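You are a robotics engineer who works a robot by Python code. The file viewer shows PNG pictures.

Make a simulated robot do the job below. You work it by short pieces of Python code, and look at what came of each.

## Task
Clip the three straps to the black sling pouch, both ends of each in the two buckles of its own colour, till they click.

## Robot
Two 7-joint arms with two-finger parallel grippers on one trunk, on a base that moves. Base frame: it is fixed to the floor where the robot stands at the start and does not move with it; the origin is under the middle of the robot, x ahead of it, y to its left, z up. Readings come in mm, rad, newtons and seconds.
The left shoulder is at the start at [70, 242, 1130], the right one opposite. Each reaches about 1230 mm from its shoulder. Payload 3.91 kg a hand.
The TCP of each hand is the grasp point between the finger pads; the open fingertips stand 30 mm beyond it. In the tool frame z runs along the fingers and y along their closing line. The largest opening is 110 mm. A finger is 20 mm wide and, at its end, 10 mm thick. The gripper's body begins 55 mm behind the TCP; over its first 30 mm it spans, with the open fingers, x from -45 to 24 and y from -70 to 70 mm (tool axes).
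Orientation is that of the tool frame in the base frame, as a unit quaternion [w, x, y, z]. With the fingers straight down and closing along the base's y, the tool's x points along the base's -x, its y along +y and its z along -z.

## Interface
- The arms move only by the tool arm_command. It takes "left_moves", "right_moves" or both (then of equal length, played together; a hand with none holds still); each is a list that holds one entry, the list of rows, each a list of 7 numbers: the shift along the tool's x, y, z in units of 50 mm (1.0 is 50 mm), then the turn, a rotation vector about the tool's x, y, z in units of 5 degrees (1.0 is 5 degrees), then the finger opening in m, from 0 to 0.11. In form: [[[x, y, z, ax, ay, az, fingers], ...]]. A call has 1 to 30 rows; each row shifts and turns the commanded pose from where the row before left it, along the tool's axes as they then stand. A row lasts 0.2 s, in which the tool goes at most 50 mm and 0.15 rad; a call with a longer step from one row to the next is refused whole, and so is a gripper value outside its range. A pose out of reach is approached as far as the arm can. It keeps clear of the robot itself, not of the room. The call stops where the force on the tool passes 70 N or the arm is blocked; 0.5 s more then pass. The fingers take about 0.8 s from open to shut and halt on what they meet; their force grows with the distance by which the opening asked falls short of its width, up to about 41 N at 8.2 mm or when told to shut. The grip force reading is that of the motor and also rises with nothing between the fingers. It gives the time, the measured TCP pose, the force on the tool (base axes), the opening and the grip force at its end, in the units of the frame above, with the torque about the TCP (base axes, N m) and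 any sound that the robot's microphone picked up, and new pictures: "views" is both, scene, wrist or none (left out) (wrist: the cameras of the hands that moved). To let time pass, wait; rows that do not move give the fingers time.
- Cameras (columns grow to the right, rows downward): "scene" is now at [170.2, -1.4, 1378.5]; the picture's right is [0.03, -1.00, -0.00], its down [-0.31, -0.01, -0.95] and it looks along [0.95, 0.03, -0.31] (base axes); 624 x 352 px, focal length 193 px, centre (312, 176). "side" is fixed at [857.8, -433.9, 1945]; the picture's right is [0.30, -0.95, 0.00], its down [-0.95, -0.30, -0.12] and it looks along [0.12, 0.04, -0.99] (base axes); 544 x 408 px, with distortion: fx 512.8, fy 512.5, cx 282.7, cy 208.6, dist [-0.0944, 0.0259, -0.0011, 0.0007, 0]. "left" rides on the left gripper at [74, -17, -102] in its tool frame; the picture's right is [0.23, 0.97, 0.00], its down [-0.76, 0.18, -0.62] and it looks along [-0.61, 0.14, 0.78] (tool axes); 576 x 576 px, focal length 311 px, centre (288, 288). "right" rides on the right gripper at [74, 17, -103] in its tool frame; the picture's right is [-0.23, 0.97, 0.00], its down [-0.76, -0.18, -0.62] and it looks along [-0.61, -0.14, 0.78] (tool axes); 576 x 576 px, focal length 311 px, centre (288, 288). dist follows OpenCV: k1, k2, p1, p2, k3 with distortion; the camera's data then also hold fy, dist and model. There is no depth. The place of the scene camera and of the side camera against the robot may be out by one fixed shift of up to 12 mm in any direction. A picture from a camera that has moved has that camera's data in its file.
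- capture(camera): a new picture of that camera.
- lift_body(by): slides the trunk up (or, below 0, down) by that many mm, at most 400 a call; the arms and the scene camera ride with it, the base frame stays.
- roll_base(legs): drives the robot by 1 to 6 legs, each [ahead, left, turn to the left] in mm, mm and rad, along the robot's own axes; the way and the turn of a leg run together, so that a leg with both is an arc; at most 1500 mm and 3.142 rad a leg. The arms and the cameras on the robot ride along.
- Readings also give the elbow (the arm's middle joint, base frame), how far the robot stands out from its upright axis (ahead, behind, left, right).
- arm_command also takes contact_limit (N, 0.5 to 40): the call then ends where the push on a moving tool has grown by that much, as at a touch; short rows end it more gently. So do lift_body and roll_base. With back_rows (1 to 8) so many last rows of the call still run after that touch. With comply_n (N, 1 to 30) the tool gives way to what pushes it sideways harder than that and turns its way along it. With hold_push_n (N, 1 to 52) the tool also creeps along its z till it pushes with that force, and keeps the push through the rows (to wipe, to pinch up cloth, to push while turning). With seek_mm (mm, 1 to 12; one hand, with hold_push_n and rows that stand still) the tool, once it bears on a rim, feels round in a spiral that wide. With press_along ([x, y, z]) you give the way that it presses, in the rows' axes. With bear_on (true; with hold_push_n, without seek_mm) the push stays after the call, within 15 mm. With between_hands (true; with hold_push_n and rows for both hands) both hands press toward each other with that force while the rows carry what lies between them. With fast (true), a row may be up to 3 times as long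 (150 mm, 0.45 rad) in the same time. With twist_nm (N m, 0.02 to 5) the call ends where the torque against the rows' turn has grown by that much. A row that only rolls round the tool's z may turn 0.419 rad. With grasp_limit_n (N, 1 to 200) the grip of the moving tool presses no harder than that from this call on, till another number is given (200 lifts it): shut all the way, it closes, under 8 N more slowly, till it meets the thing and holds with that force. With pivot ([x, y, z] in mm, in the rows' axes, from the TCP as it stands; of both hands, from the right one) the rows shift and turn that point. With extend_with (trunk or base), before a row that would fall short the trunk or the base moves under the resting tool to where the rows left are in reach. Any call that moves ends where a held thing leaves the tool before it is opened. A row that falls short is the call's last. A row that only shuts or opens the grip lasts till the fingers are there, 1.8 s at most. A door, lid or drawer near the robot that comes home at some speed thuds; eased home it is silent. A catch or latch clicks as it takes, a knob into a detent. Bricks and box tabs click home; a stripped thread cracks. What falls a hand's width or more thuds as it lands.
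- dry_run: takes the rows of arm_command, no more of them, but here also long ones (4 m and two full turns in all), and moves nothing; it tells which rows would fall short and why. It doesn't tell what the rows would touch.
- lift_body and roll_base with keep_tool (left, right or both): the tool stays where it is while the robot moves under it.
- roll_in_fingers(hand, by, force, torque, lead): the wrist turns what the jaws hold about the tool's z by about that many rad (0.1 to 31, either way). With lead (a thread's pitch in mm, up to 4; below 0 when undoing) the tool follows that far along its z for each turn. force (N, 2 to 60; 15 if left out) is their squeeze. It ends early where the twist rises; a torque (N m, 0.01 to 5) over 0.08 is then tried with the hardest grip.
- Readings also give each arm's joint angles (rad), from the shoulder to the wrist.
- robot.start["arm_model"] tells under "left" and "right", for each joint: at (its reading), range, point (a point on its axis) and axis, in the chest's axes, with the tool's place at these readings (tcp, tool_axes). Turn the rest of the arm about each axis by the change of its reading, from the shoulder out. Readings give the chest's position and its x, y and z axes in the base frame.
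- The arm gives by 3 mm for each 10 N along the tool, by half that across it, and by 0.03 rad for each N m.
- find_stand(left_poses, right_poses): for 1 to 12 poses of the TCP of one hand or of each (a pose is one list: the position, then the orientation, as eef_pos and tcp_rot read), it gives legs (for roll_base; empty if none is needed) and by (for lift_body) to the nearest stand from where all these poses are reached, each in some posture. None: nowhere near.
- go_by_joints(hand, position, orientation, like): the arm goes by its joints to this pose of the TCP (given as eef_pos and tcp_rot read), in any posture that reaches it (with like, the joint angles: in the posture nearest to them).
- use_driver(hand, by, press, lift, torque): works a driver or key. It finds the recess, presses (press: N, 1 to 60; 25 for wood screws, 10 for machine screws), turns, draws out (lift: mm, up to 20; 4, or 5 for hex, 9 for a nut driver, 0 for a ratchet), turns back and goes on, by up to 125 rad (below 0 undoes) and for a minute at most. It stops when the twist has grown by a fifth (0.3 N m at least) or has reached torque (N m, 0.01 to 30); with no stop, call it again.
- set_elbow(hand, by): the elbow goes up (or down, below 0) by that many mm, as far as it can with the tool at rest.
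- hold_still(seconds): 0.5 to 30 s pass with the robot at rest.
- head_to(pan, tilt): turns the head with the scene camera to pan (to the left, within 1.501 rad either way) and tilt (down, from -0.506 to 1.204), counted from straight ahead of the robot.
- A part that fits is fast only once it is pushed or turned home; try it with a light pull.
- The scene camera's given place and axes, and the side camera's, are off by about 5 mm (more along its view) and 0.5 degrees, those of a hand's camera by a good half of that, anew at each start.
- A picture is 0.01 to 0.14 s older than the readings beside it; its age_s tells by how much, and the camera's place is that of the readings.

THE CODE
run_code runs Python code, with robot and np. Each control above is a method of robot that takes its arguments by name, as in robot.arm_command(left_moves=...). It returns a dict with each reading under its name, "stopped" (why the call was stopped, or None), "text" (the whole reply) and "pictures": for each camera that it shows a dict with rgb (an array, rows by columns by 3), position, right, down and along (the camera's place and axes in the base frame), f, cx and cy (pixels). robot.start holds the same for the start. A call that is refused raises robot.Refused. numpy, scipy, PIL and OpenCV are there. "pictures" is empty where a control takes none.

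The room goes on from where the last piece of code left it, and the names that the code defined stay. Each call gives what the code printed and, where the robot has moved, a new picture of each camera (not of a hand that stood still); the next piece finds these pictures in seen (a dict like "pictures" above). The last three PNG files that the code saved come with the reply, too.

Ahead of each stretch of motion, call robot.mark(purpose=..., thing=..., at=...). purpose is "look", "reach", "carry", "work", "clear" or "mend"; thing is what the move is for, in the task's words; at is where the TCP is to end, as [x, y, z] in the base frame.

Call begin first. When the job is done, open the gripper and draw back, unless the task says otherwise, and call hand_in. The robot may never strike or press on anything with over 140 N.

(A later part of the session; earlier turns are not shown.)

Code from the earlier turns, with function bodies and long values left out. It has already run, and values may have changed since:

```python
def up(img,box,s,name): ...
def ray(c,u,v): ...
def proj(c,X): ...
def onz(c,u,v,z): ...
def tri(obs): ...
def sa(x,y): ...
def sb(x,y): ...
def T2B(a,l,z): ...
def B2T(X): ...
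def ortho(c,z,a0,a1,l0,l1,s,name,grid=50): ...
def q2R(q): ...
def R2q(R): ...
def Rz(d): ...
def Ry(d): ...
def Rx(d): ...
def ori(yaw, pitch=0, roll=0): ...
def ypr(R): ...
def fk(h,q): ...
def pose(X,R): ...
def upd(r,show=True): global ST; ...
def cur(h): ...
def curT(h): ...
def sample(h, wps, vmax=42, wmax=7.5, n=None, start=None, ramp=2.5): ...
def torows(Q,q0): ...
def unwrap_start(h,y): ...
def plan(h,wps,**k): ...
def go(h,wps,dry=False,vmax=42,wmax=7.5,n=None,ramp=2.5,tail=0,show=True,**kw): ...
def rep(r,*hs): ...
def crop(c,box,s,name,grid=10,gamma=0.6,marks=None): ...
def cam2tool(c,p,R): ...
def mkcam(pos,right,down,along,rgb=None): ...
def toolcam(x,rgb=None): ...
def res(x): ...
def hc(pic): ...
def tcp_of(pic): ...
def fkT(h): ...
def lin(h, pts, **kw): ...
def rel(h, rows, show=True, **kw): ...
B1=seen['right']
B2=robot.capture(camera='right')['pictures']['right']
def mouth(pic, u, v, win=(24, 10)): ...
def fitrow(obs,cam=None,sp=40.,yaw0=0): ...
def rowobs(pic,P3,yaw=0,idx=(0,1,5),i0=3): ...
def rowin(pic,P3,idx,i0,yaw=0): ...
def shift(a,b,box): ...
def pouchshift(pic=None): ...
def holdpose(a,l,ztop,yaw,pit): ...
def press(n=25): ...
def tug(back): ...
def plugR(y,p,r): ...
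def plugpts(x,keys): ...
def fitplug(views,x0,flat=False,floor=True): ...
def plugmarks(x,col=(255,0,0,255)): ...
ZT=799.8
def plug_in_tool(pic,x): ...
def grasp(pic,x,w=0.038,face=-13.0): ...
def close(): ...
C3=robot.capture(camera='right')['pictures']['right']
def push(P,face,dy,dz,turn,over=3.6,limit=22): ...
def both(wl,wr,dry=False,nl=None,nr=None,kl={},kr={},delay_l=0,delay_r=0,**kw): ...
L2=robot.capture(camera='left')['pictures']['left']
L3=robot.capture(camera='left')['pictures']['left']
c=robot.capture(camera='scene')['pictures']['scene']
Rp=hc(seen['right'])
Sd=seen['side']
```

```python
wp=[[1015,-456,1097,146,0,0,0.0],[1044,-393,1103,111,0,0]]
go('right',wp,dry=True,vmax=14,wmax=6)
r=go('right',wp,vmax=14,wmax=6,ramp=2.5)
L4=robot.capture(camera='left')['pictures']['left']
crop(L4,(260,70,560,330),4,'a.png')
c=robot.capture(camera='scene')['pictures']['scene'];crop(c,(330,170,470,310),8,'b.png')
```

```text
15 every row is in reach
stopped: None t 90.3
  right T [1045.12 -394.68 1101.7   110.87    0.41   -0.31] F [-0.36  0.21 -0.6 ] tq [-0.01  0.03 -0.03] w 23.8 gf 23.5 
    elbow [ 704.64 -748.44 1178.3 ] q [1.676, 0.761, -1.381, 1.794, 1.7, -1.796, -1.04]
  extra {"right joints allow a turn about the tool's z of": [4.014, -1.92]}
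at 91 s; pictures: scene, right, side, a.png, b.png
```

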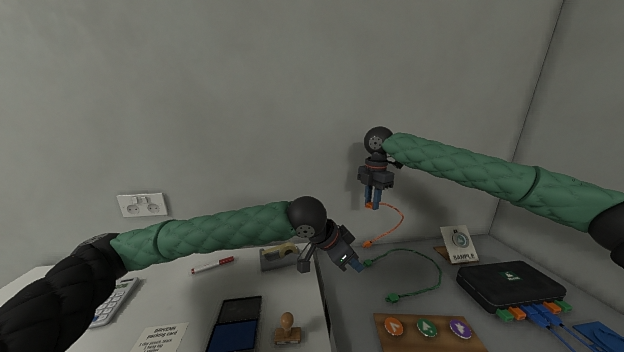

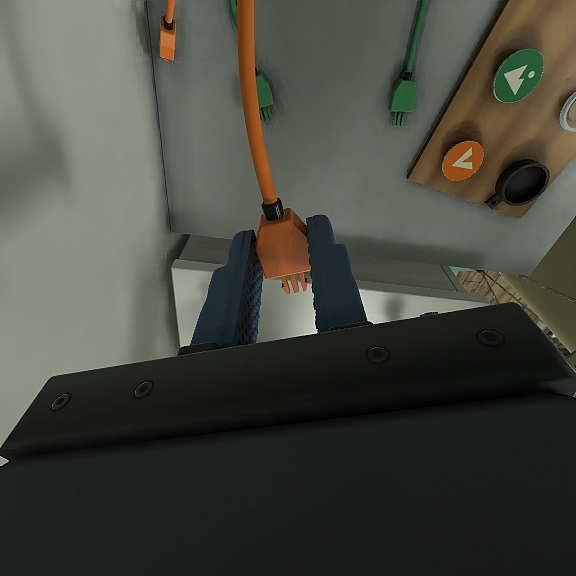

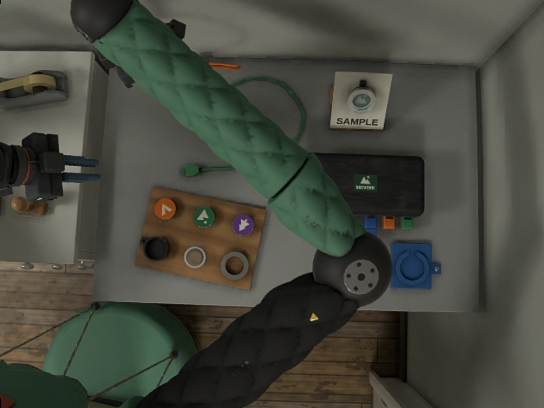

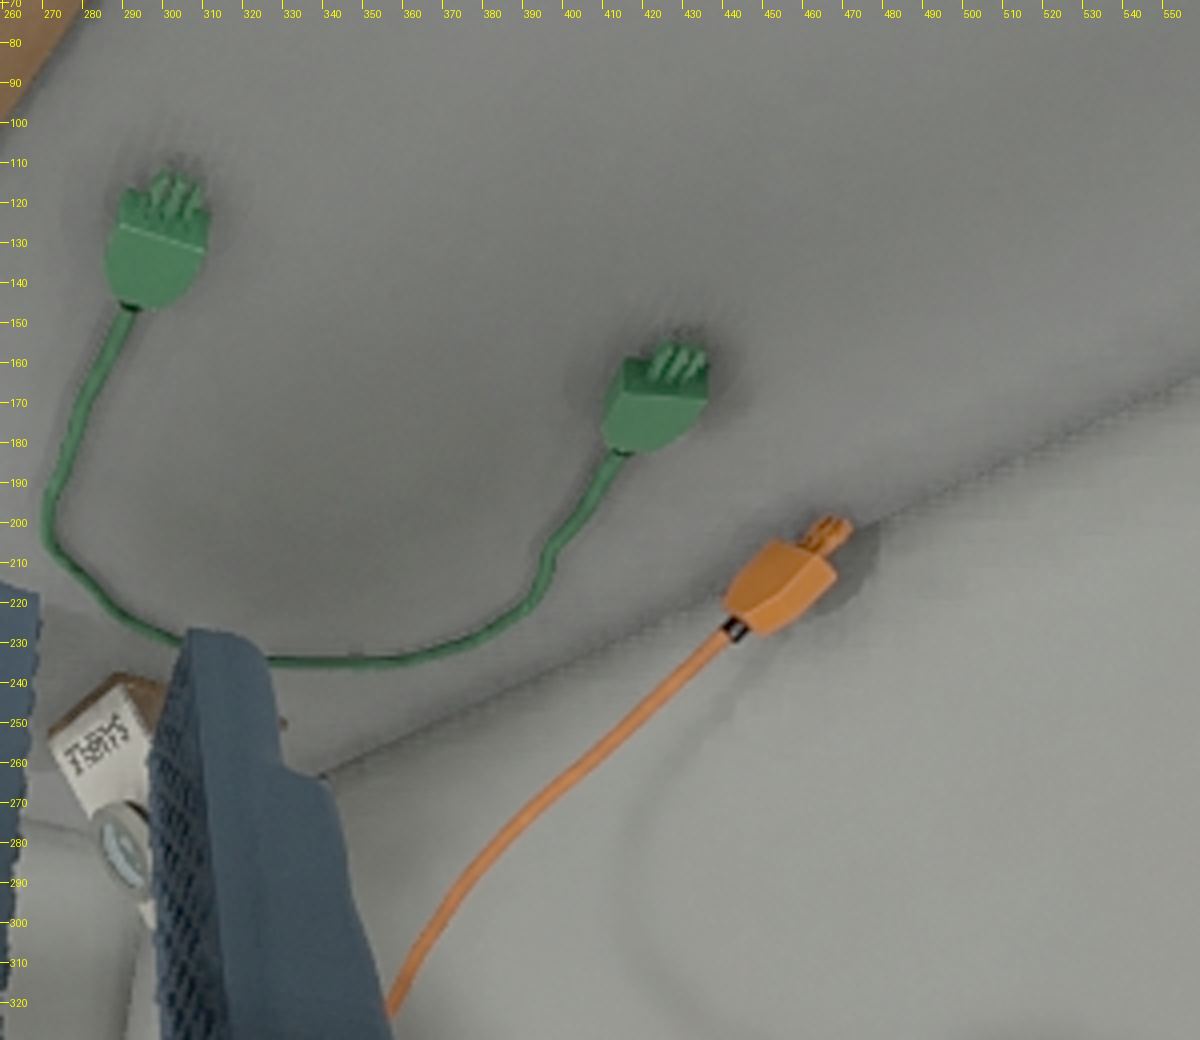

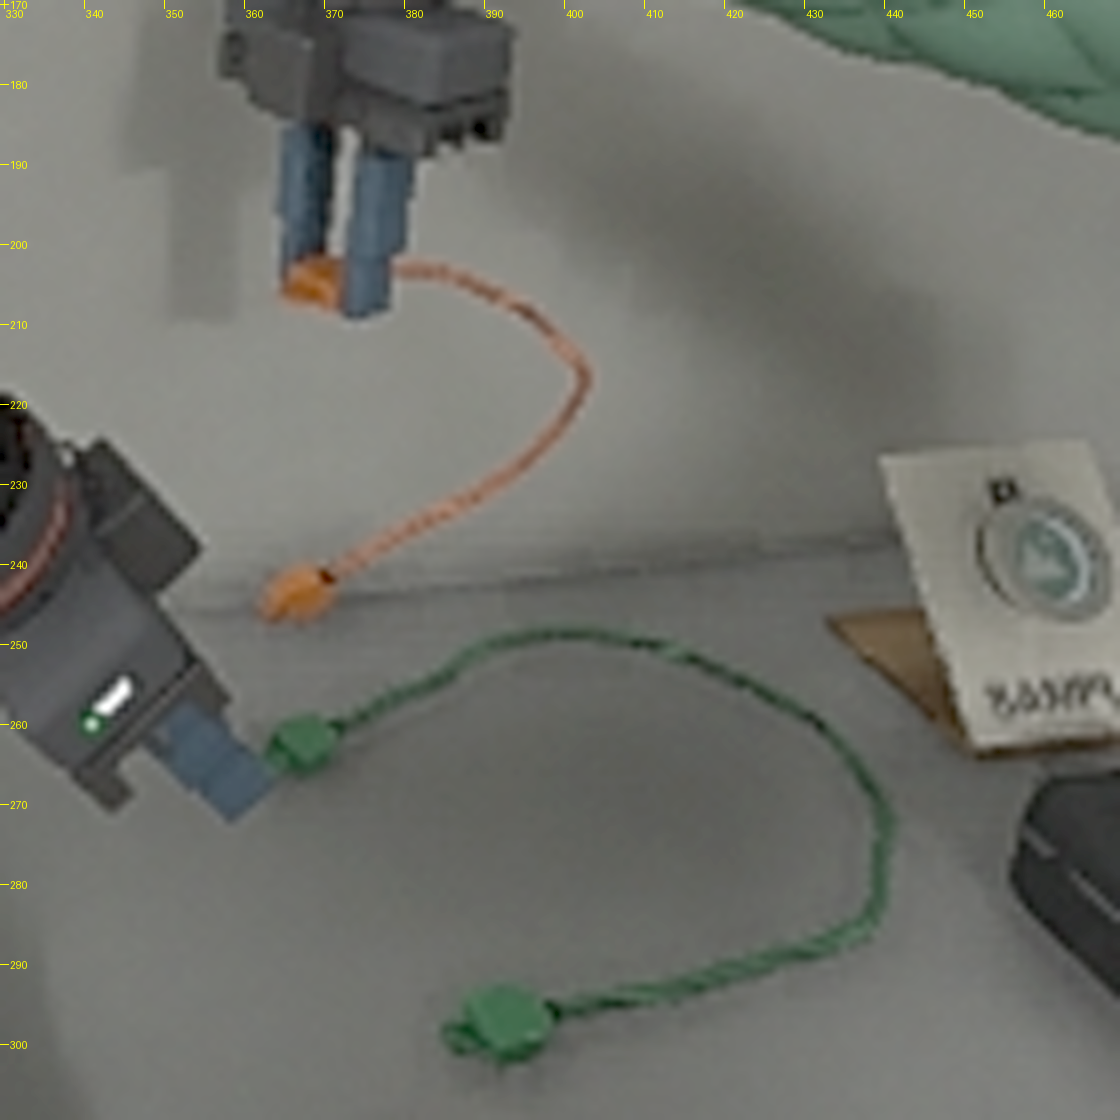

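```python
Rp=hc(seen['right']);p,R=tcp_of(seen['right'])
for n,a,b in [('ferrule',(168,24),(443,226.5)),('tip',(167,61),(468,200))]:
    X,e=tri([(Rp,*a),(L4,*b)]);print(n,B2T(X),e,'tool',R.T@(X-p))
    X,e=tri([(Rp,*a),(L4,*b),(seen['scene'],*((370.3,241.5) if n=='ferrule' else (361.5,246.5)))]);print(n,B2T(X),e,'tool',R.T@(X-p))
print('apex side',B2T(onz(seen['side'],240,68,1000)))
crop(Rp,(130,0,300,140),7,'a.png')
crop(Rp,(360,40,450,140),10,'b.png')
G_far=Rp
```

```text
ferrule [1157.28 -463.62  843.25] [3.6, 3.6] tool [110.48 -78.11 258.38]
ferrule [1157.44 -462.83  842.41] [3.3, 4.1, 1.8] tool [109.81 -78.54 259.23]
tip [1169.51 -434.06  812.85] [4.6, 4.6] tool [ 87.62 -99.98 289.14]
tip [1169.99 -432.31  810.86] [3.9, 6.0, 3.9] tool [  86.18 -101.05  291.15]
apex side [1093.78 -557.23 1000.  ]
at 91 s; pictures: a.png, b.png
```

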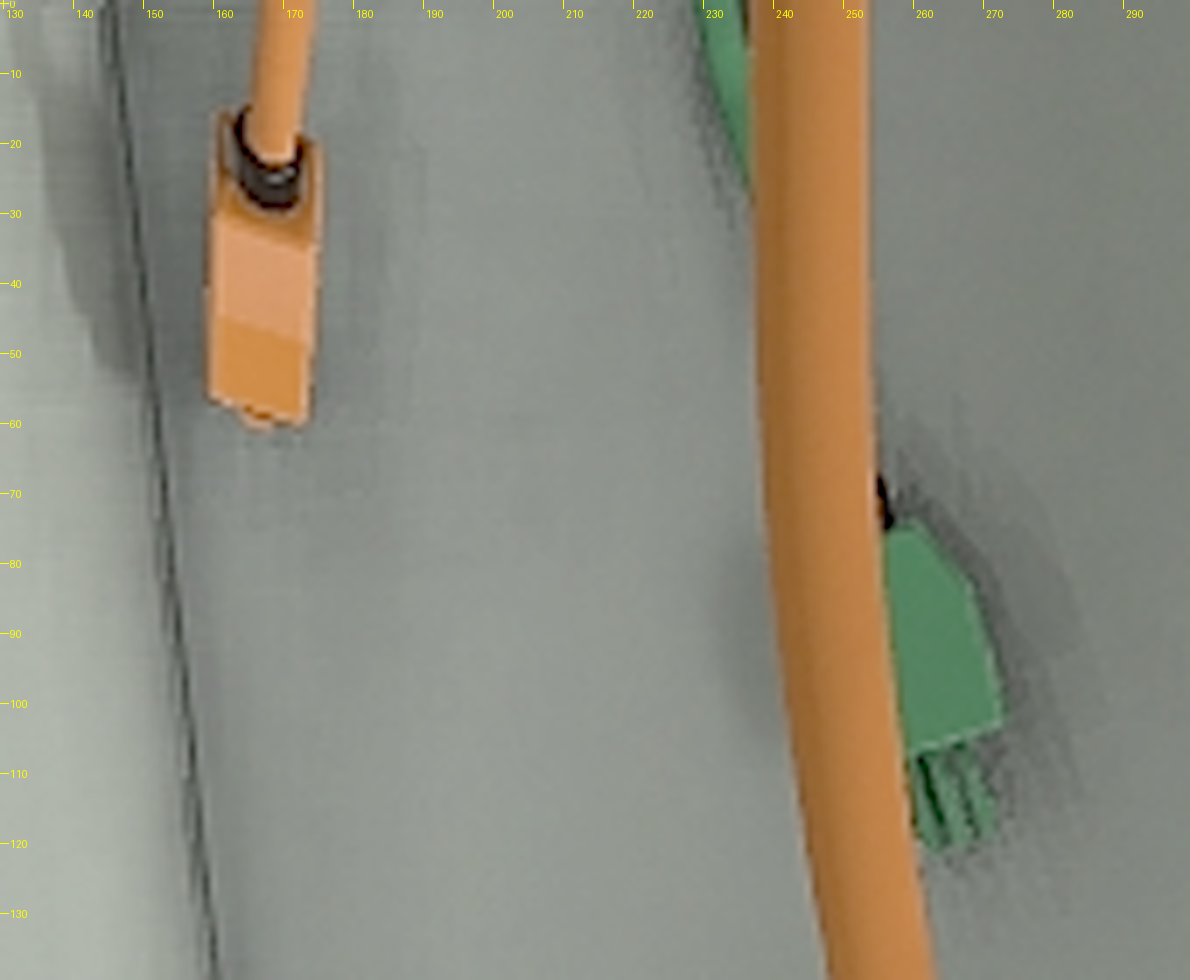

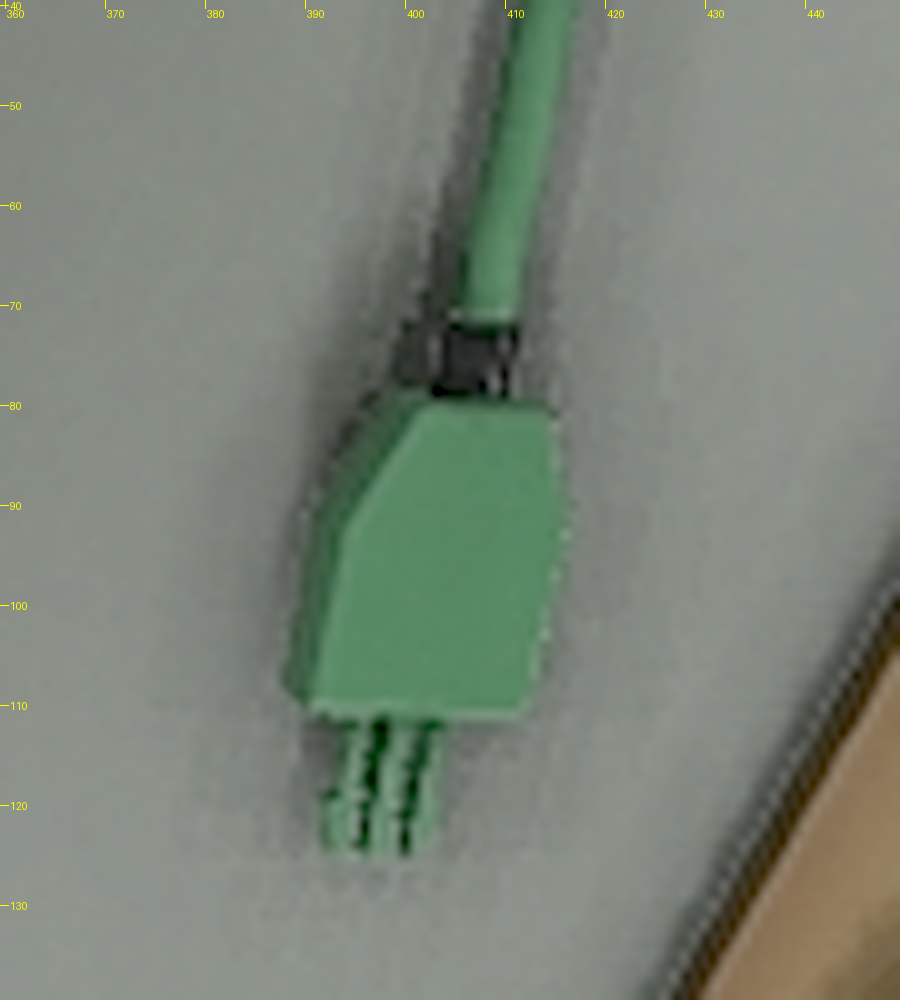

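```python
xg1=fitplug([(G_far,dict(FR=(390.5,110.7),FL=(412,111.5),SR=(394,92.5),RR=(402,80),RL=(415,80.3),SL=(416.5,93)))],[920,-425,806,95,0,0],flat=True)
b1=hc(B1)
print('fixture',[B2T(onz(b1,*q,806))[:2] for q in [(181,99),(60,133),(135,255),(234,234),(232,142),(242,175)]])
wp=[[1000,-432,1180,90,0,0,0.0],[885,-620,1205,42,0,0],[835,-765,1180,3,0,0],[832,-772,1130,0,0,0]]
go('right',wp,dry=True,vmax=26,wmax=6)
r=go('right',wp,vmax=26,wmax=6,ramp=3)
c=robot.capture(camera='scene')['pictures']['scene'];crop(c,(470,170,624,352),6,'b.png')
```

```text
plug face [ 920.04 -421.64  805.93   96.21    0.     -0.  ] sd [0.32 0.19 0.3  0.75 0.3  0.3 ] rms px 0.41154194485492596
fixture [array([ 674.05, -884.49]), array([ 673.36, -973.52]), array([ 773.94, -975.86]), array([ 774.57, -884.19]), array([ 706.05, -861.36]), array([ 729.34, -861.9 ])]
24 every row is in reach
stopped: None t 96.2
  right T [ 831.22 -770.85 1134.4    -0.17   -0.5    -0.28] F [0.18 0.26 0.3 ] tq [-0.01  0.02  0.  ] w 24.1 gf 23.4 
    elbow [ 363.49 -877.94 1168.1 ] q [1.892, 1.44, -1.534, 1.901, 1.721, -1.894, 0.326]
  extra {"right joints allow a turn about the tool's z of": [2.618, -3.316]}
at 97 s; pictures: scene, right, side, b.png
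```

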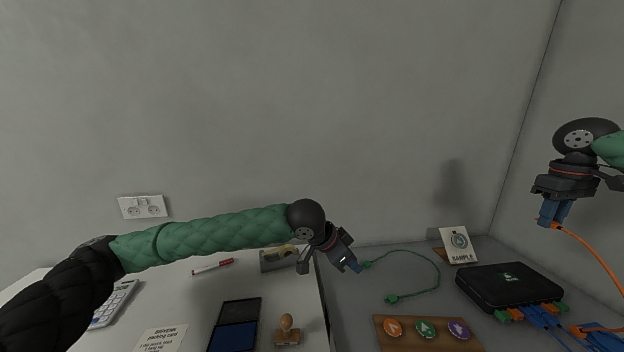

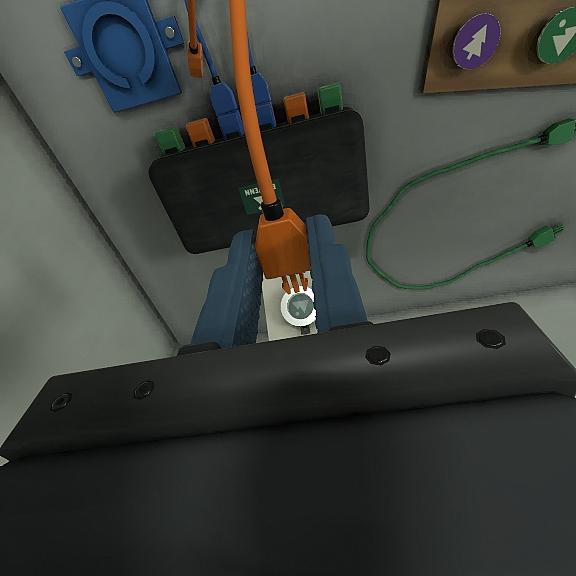

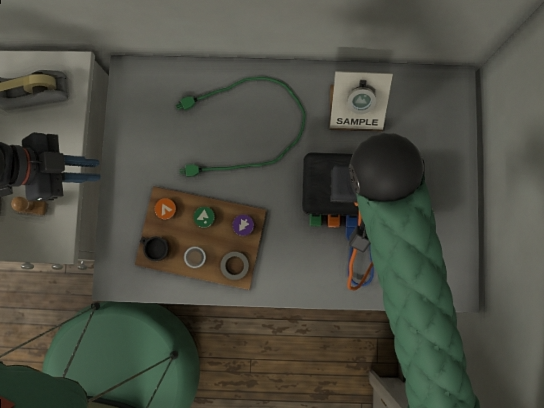

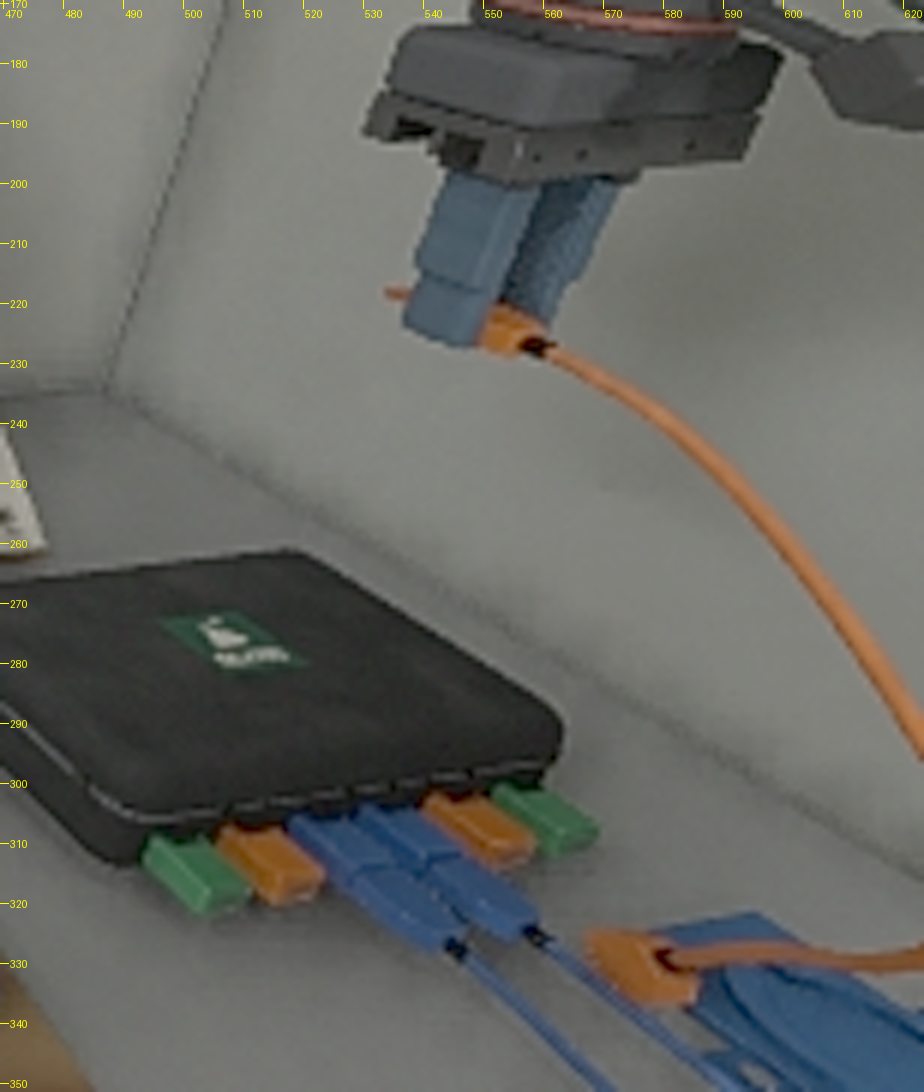

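```python
Rp=hc(seen['right']);p,R=tcp_of(seen['right'])
crop(Rp,(150,0,300,150),7,'a.png')
X,e=tri([(Rp,195,46),(seen['scene'],580.5,329.2)]);print(B2T(X),e,R.T@(X-p))
X,e=tri([(Rp,217,81),(seen['scene'],558.5,325.3)]);print('blue ferrule',B2T(X),e)
for z in (830,845,860): print(z,B2T(onz(Rp,197,77,z)))
crop(Rp,(245,195,335,305),9,'b.png')
```

```text
[ 737.54 -840.3   855.27] [1.4, 1.4] [ 91.8  -69.85 278.32]
blue ferrule [ 769.32 -836.5   825.  ] [2.3, 2.3]
830 [ 762.92 -854.37  830.  ]
845 [ 762.67 -850.5   845.  ]
860 [ 762.42 -846.63  860.  ]
at 97 s; pictures: a.png, b.png
```

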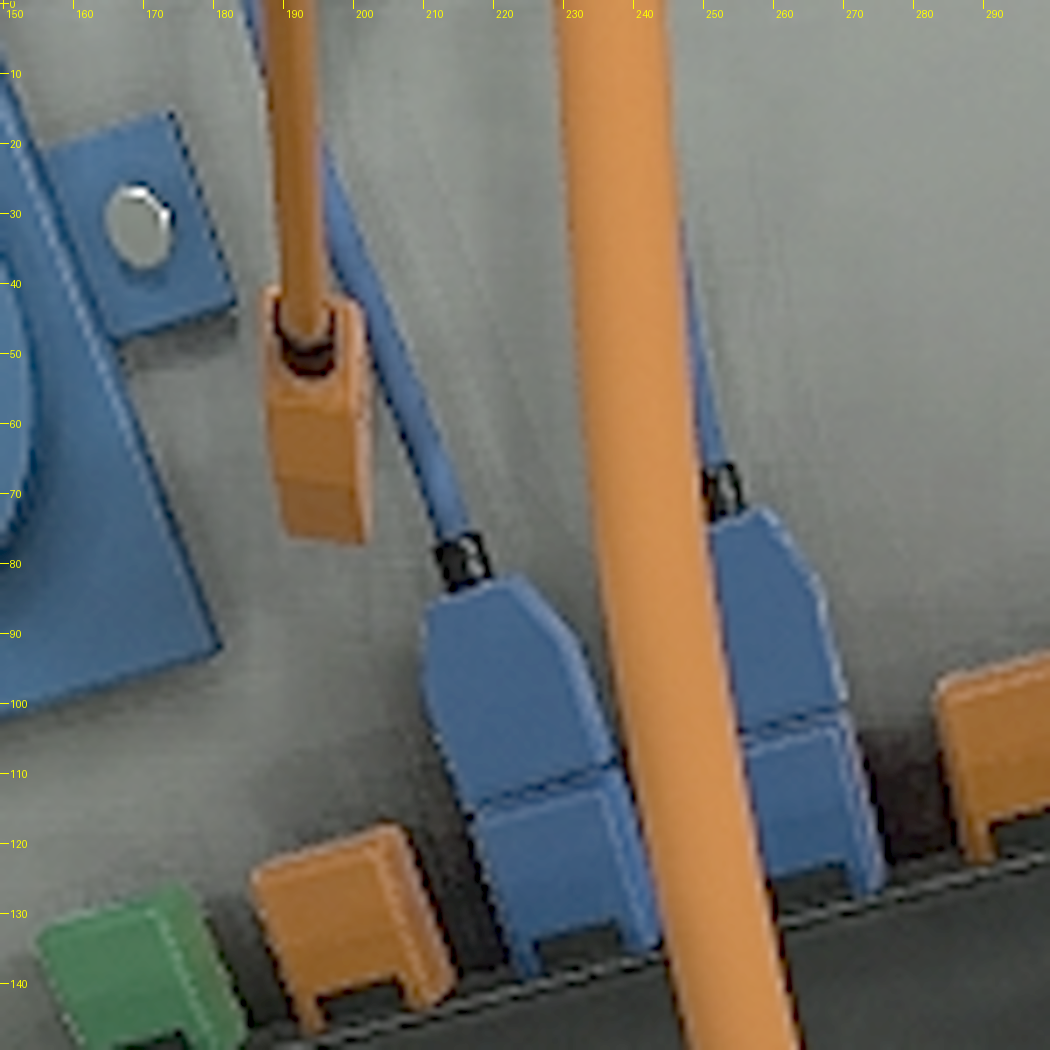

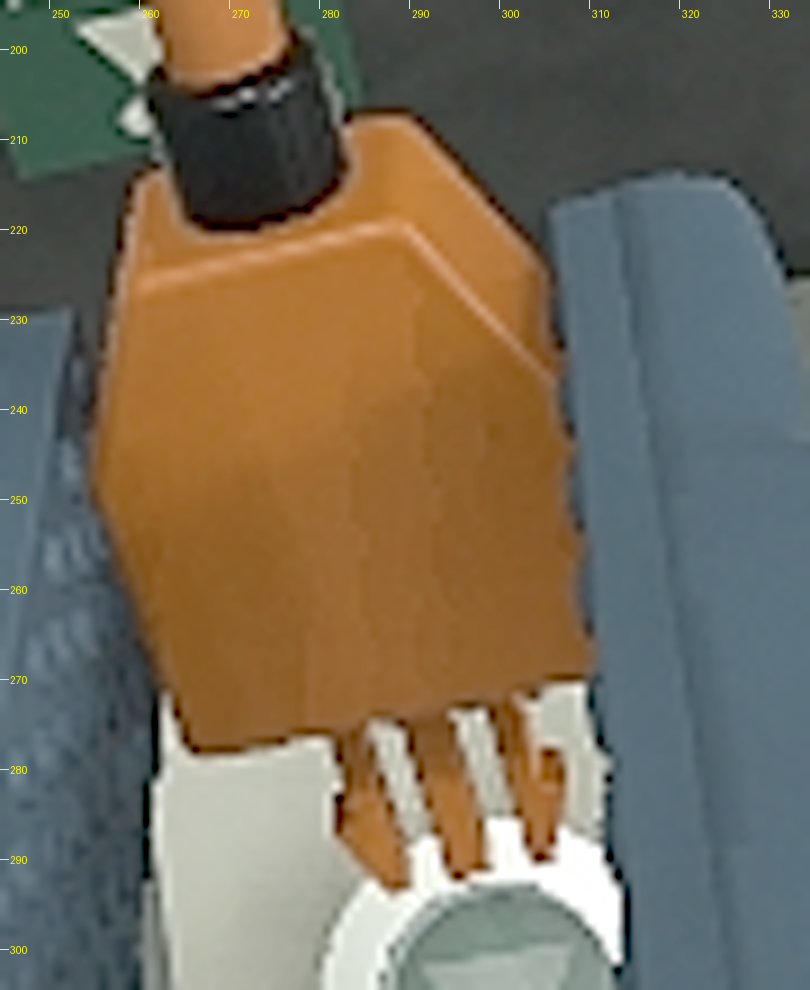

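```python
crop(B2,(130,170,230,290),9,'a.png',grid=5)
crop(B1,(170,120,260,260),8,'b.png',grid=5)
crop(C3,(40,120,160,310),6,'c.png',grid=10)
```

```text
at 97 s; pictures: a.png, b.png, c.png
```

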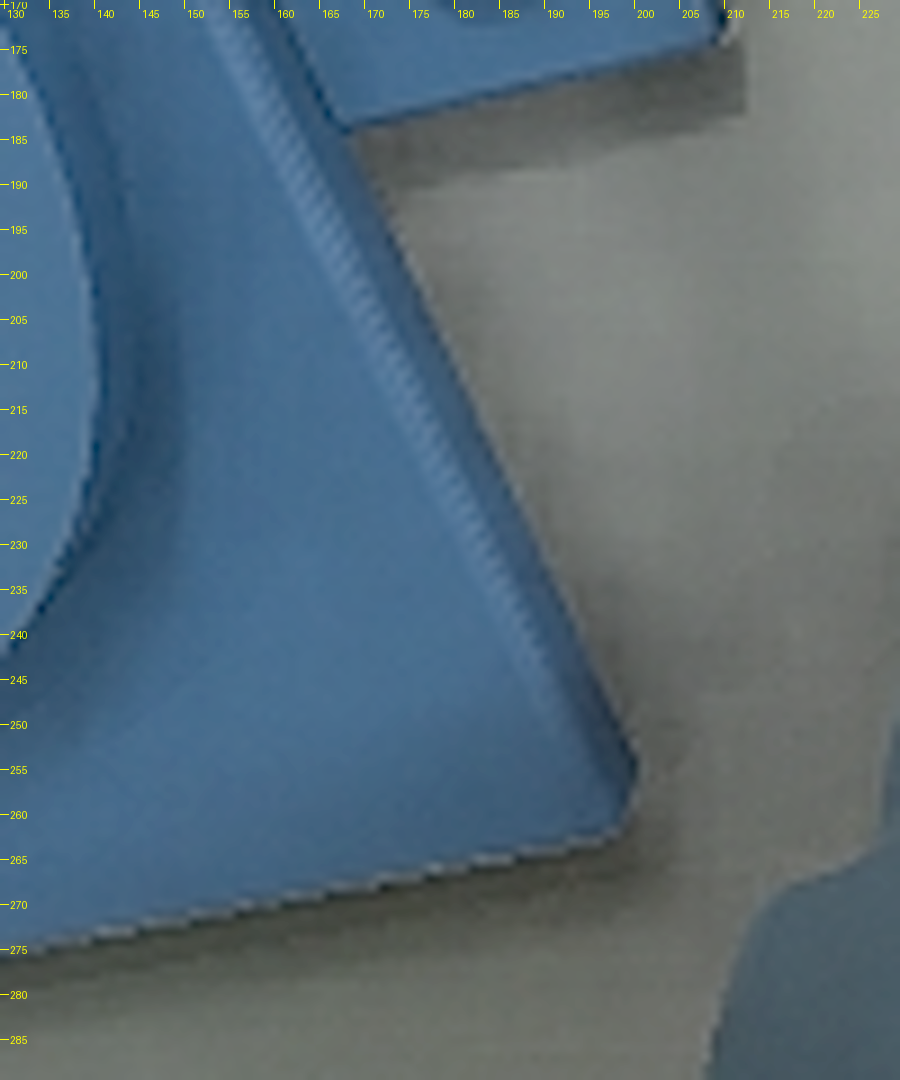

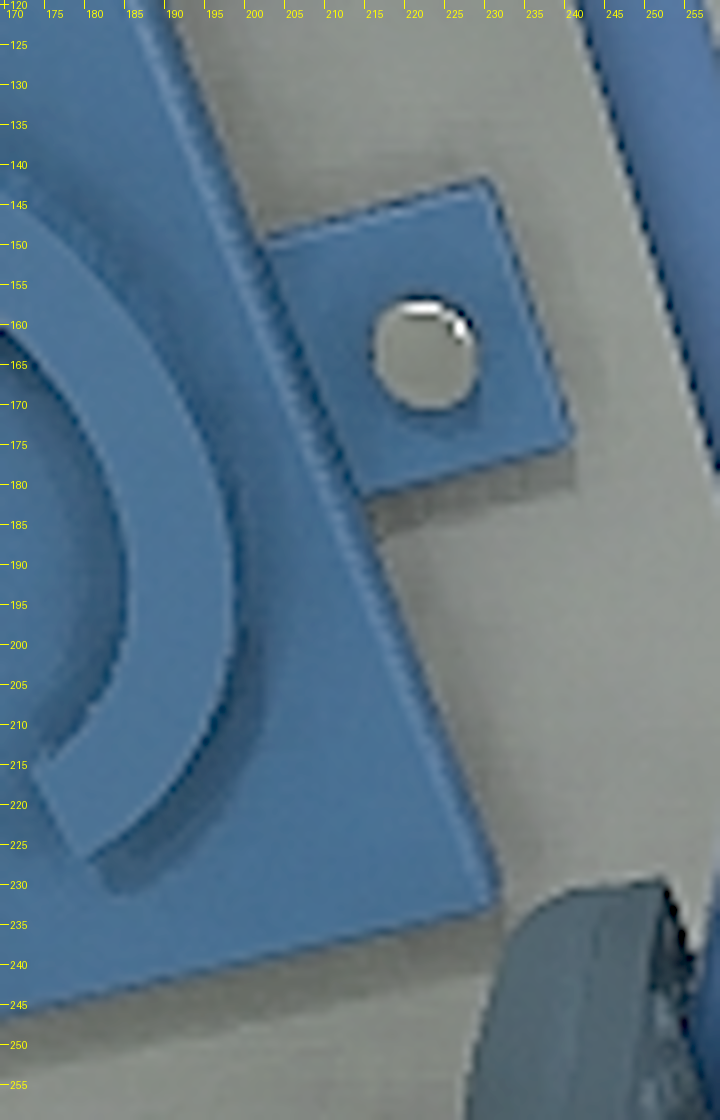

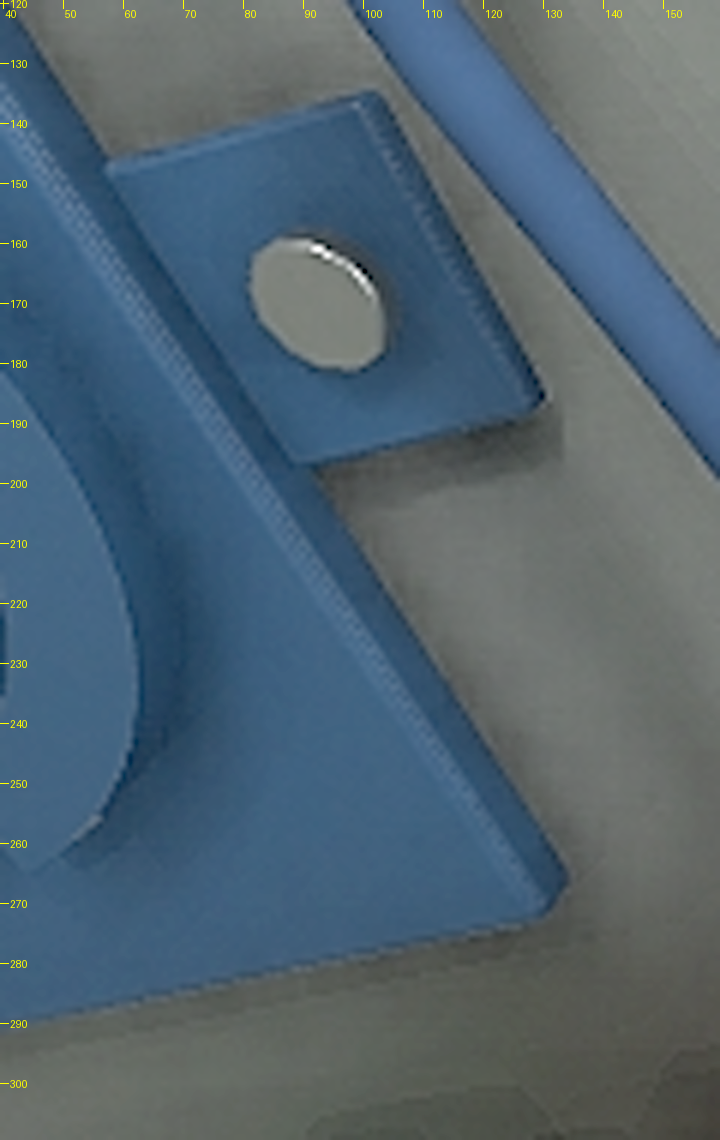

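```python
b1,b2,c3=hc(B1),hc(B2),hc(C3)
X,e=tri([(b1,231,233),(b2,198.5,262),(c3,130.5,272)]);print('plate top corner',B2T(X),e)
print('plate bottom corner',B2T(onz(b2,200.3,255,ZT)),B2T(onz(c3,134.3,266,ZT)))
X,e=tri([(b1,180,227),(c3,45.5,264.5)]);print('ring end',B2T(X),e)
X,e=tri([(b1,222.5,164),(b2,178,155),(c3,92,171)]);print('screw',B2T(X),e)
X,e=tri([(b1,240.7,175),(b2,210,174.5),(c3,128.5,188)]);print('tab',B2T(X),e)
ortho(hc(seen['right']),806,660,860,-1000,-760,5,'a.png',grid=10)
```

```text
plate top corner [ 772.91 -886.12  806.24] [0.1, 0.2, 0.1]
plate bottom corner [ 772.31 -886.15  799.8 ] [ 773.19 -886.77  799.8 ]
ring end [ 754.48 -921.43  813.95] [0.2, 0.2]
screw [ 718.07 -872.51  807.29] [0.3, 0.4, 0.1]
tab [ 729.98 -863.32  802.96] [0.2, 0.3, 0.1]
at 97 s; pictures: a.png
```

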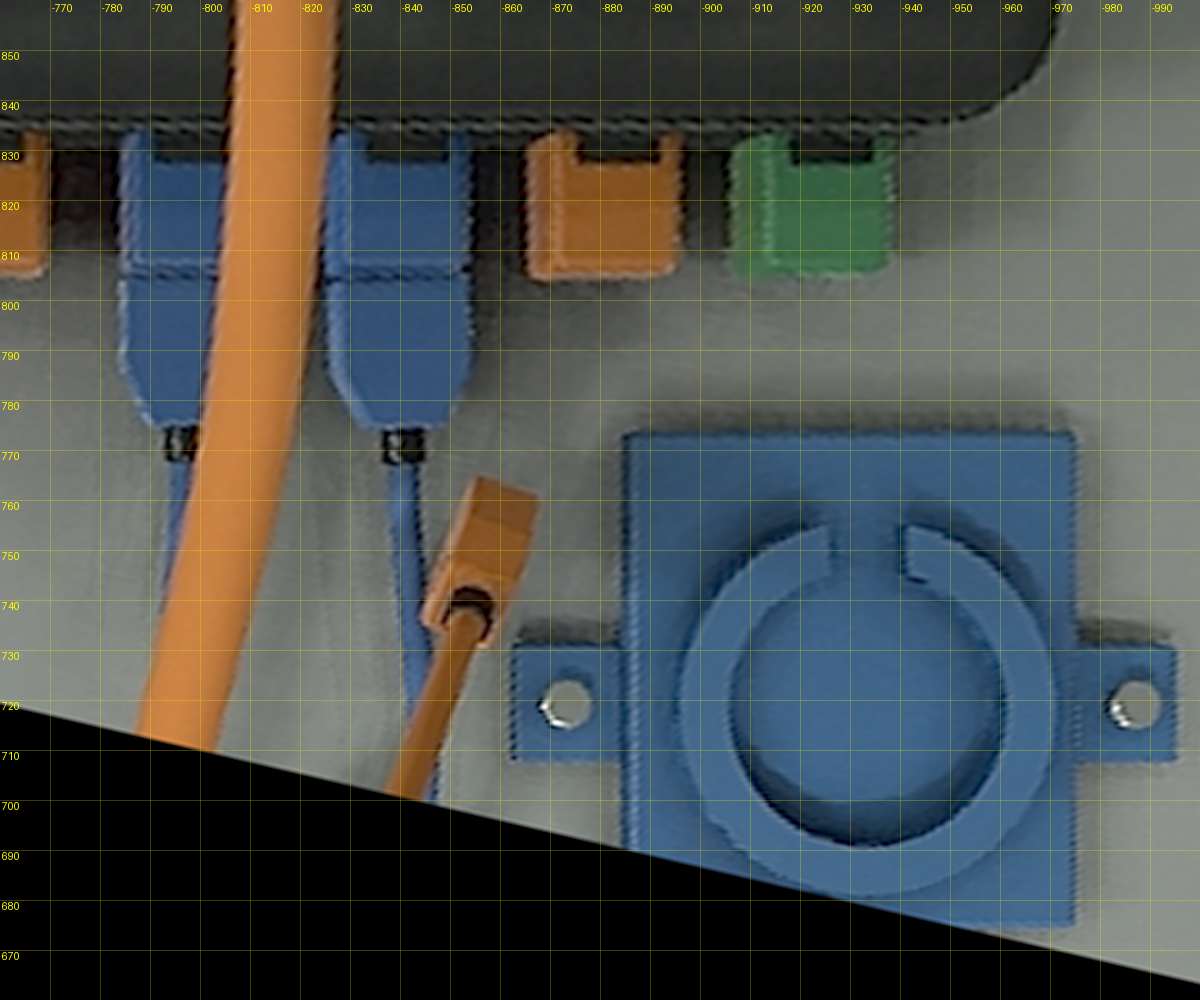

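```python
r=go('right',[[850,-804,1122,0,0,0,0.0],[835,-802,1085,0,0,0],[790,-785,1000,0,0,0]],vmax=16,ramp=2.5)
Rp=robot.capture(camera='right')['pictures']['right']
crop(Rp,(60,20,300,220),5,'a.png')
c=robot.capture(camera='scene')['pictures']['scene'];crop(c,(490,240,624,352),8,'b.png')
```

```text
stopped: None t 100.0
  right T [ 789.33 -785.19  998.5    -0.06    0.27    0.31] F [ 0.55  0.47 -0.1 ] tq [-0.02 -0.01  0.05] w 24.0 gf 24.0 
    elbow [ 295.06 -876.25 1136.4 ] q [1.705, 1.578, -1.581, 2.009, 1.621, -1.674, 0.276]
  extra {"right joints allow a turn about the tool's z of": [2.618, -3.142]}
at 100 s; pictures: scene, right, side, a.png, b.png
```

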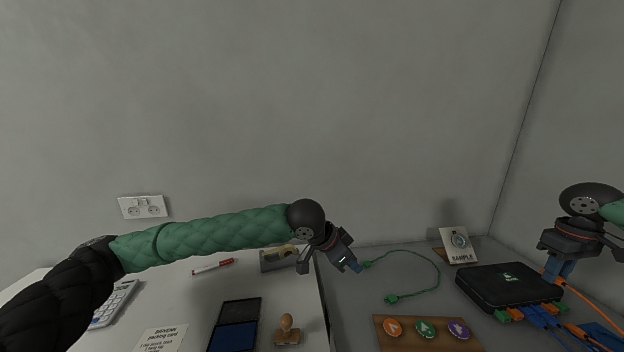

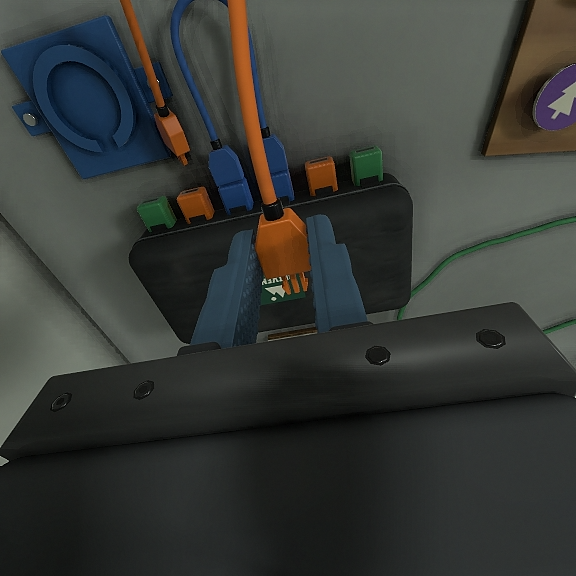

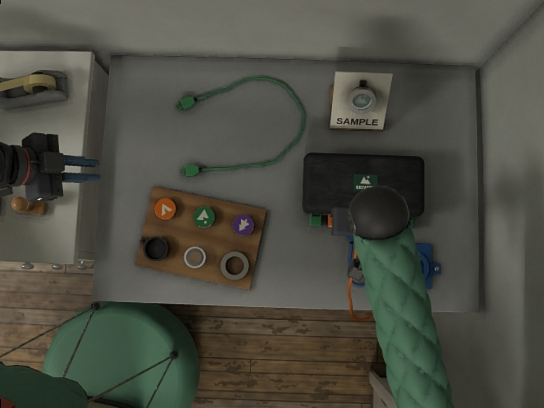

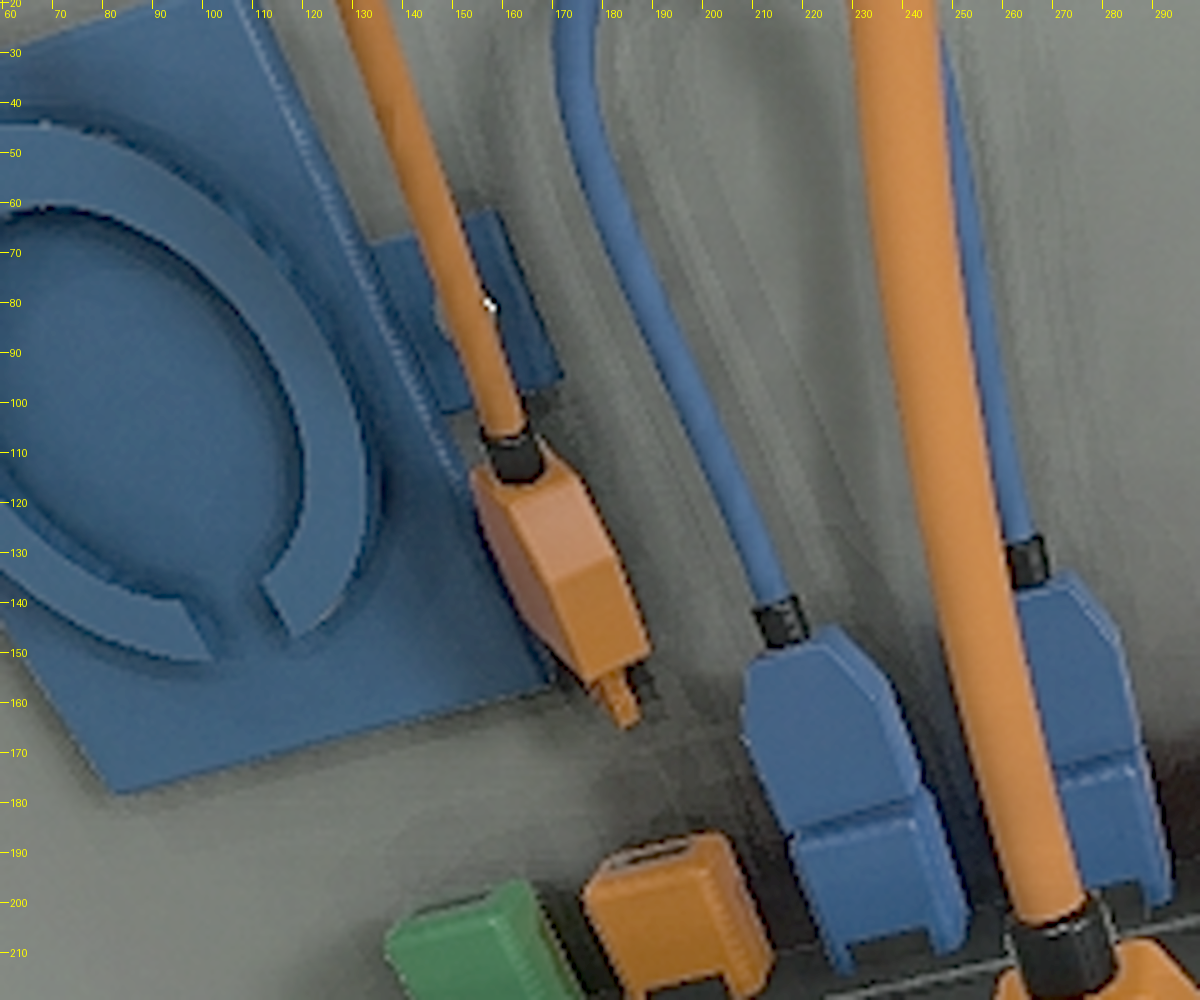

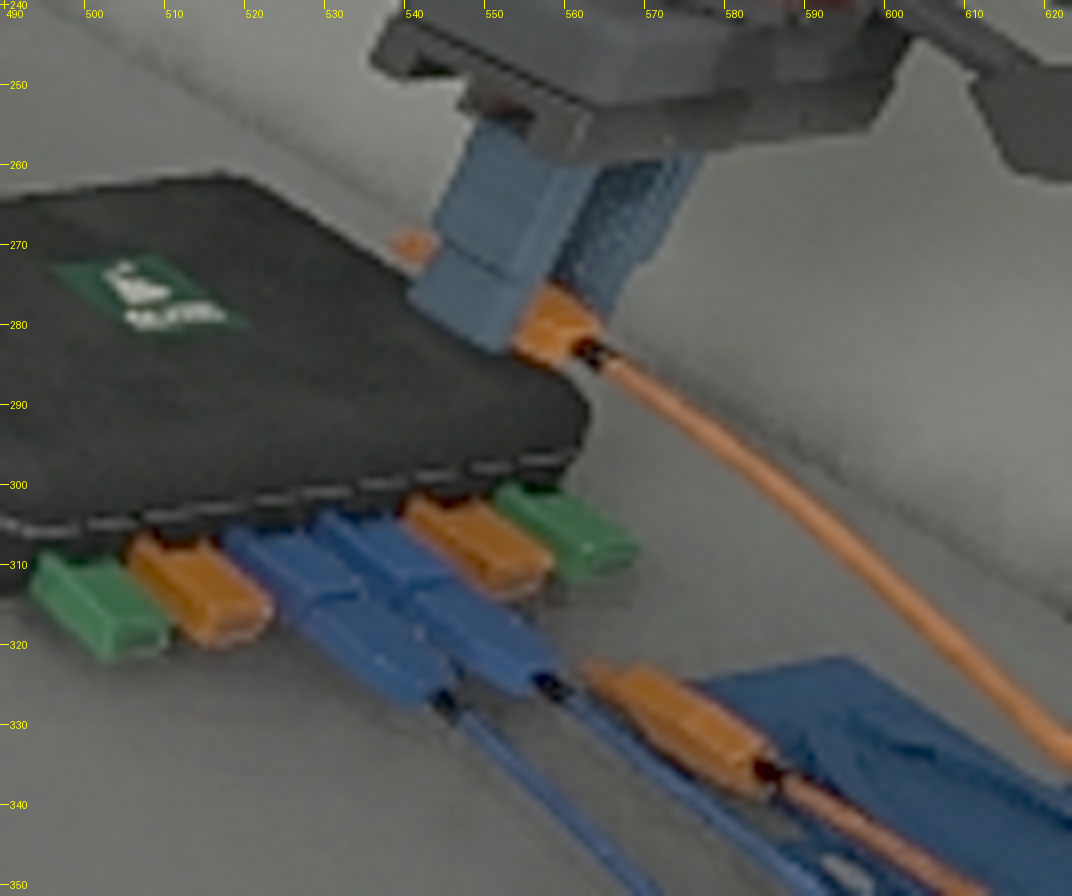

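```python
r=go('right',[[796,-785,925,0,0,0,0.0],[797,-778,874,0,0,0]],vmax=16,ramp=2.5)
Rp=robot.capture(camera='right')['pictures']['right']
crop(Rp,(20,100,260,300),5,'a.png')
ortho(hc(Rp),810,700,840,-960,-780,6,'b.png',grid=10)
```

```text
stopped: None t 102.5
  right T [ 798.08 -778.51  873.3    -0.17    0.1    -0.13] F [-0.04  0.95 -0.8 ] tq [ 0.01  0.03 -0.03] w 24.0 gf 23.8 
    elbow [ 303.52 -878.33 1127.1 ] q [1.532, 1.557, -1.656, 2.007, 1.508, -1.452, 0.295]
  extra {"right joints allow a turn about the tool's z of": [2.618, -3.142]}
at 103 s; pictures: scene, right, side, a.png, b.png
```

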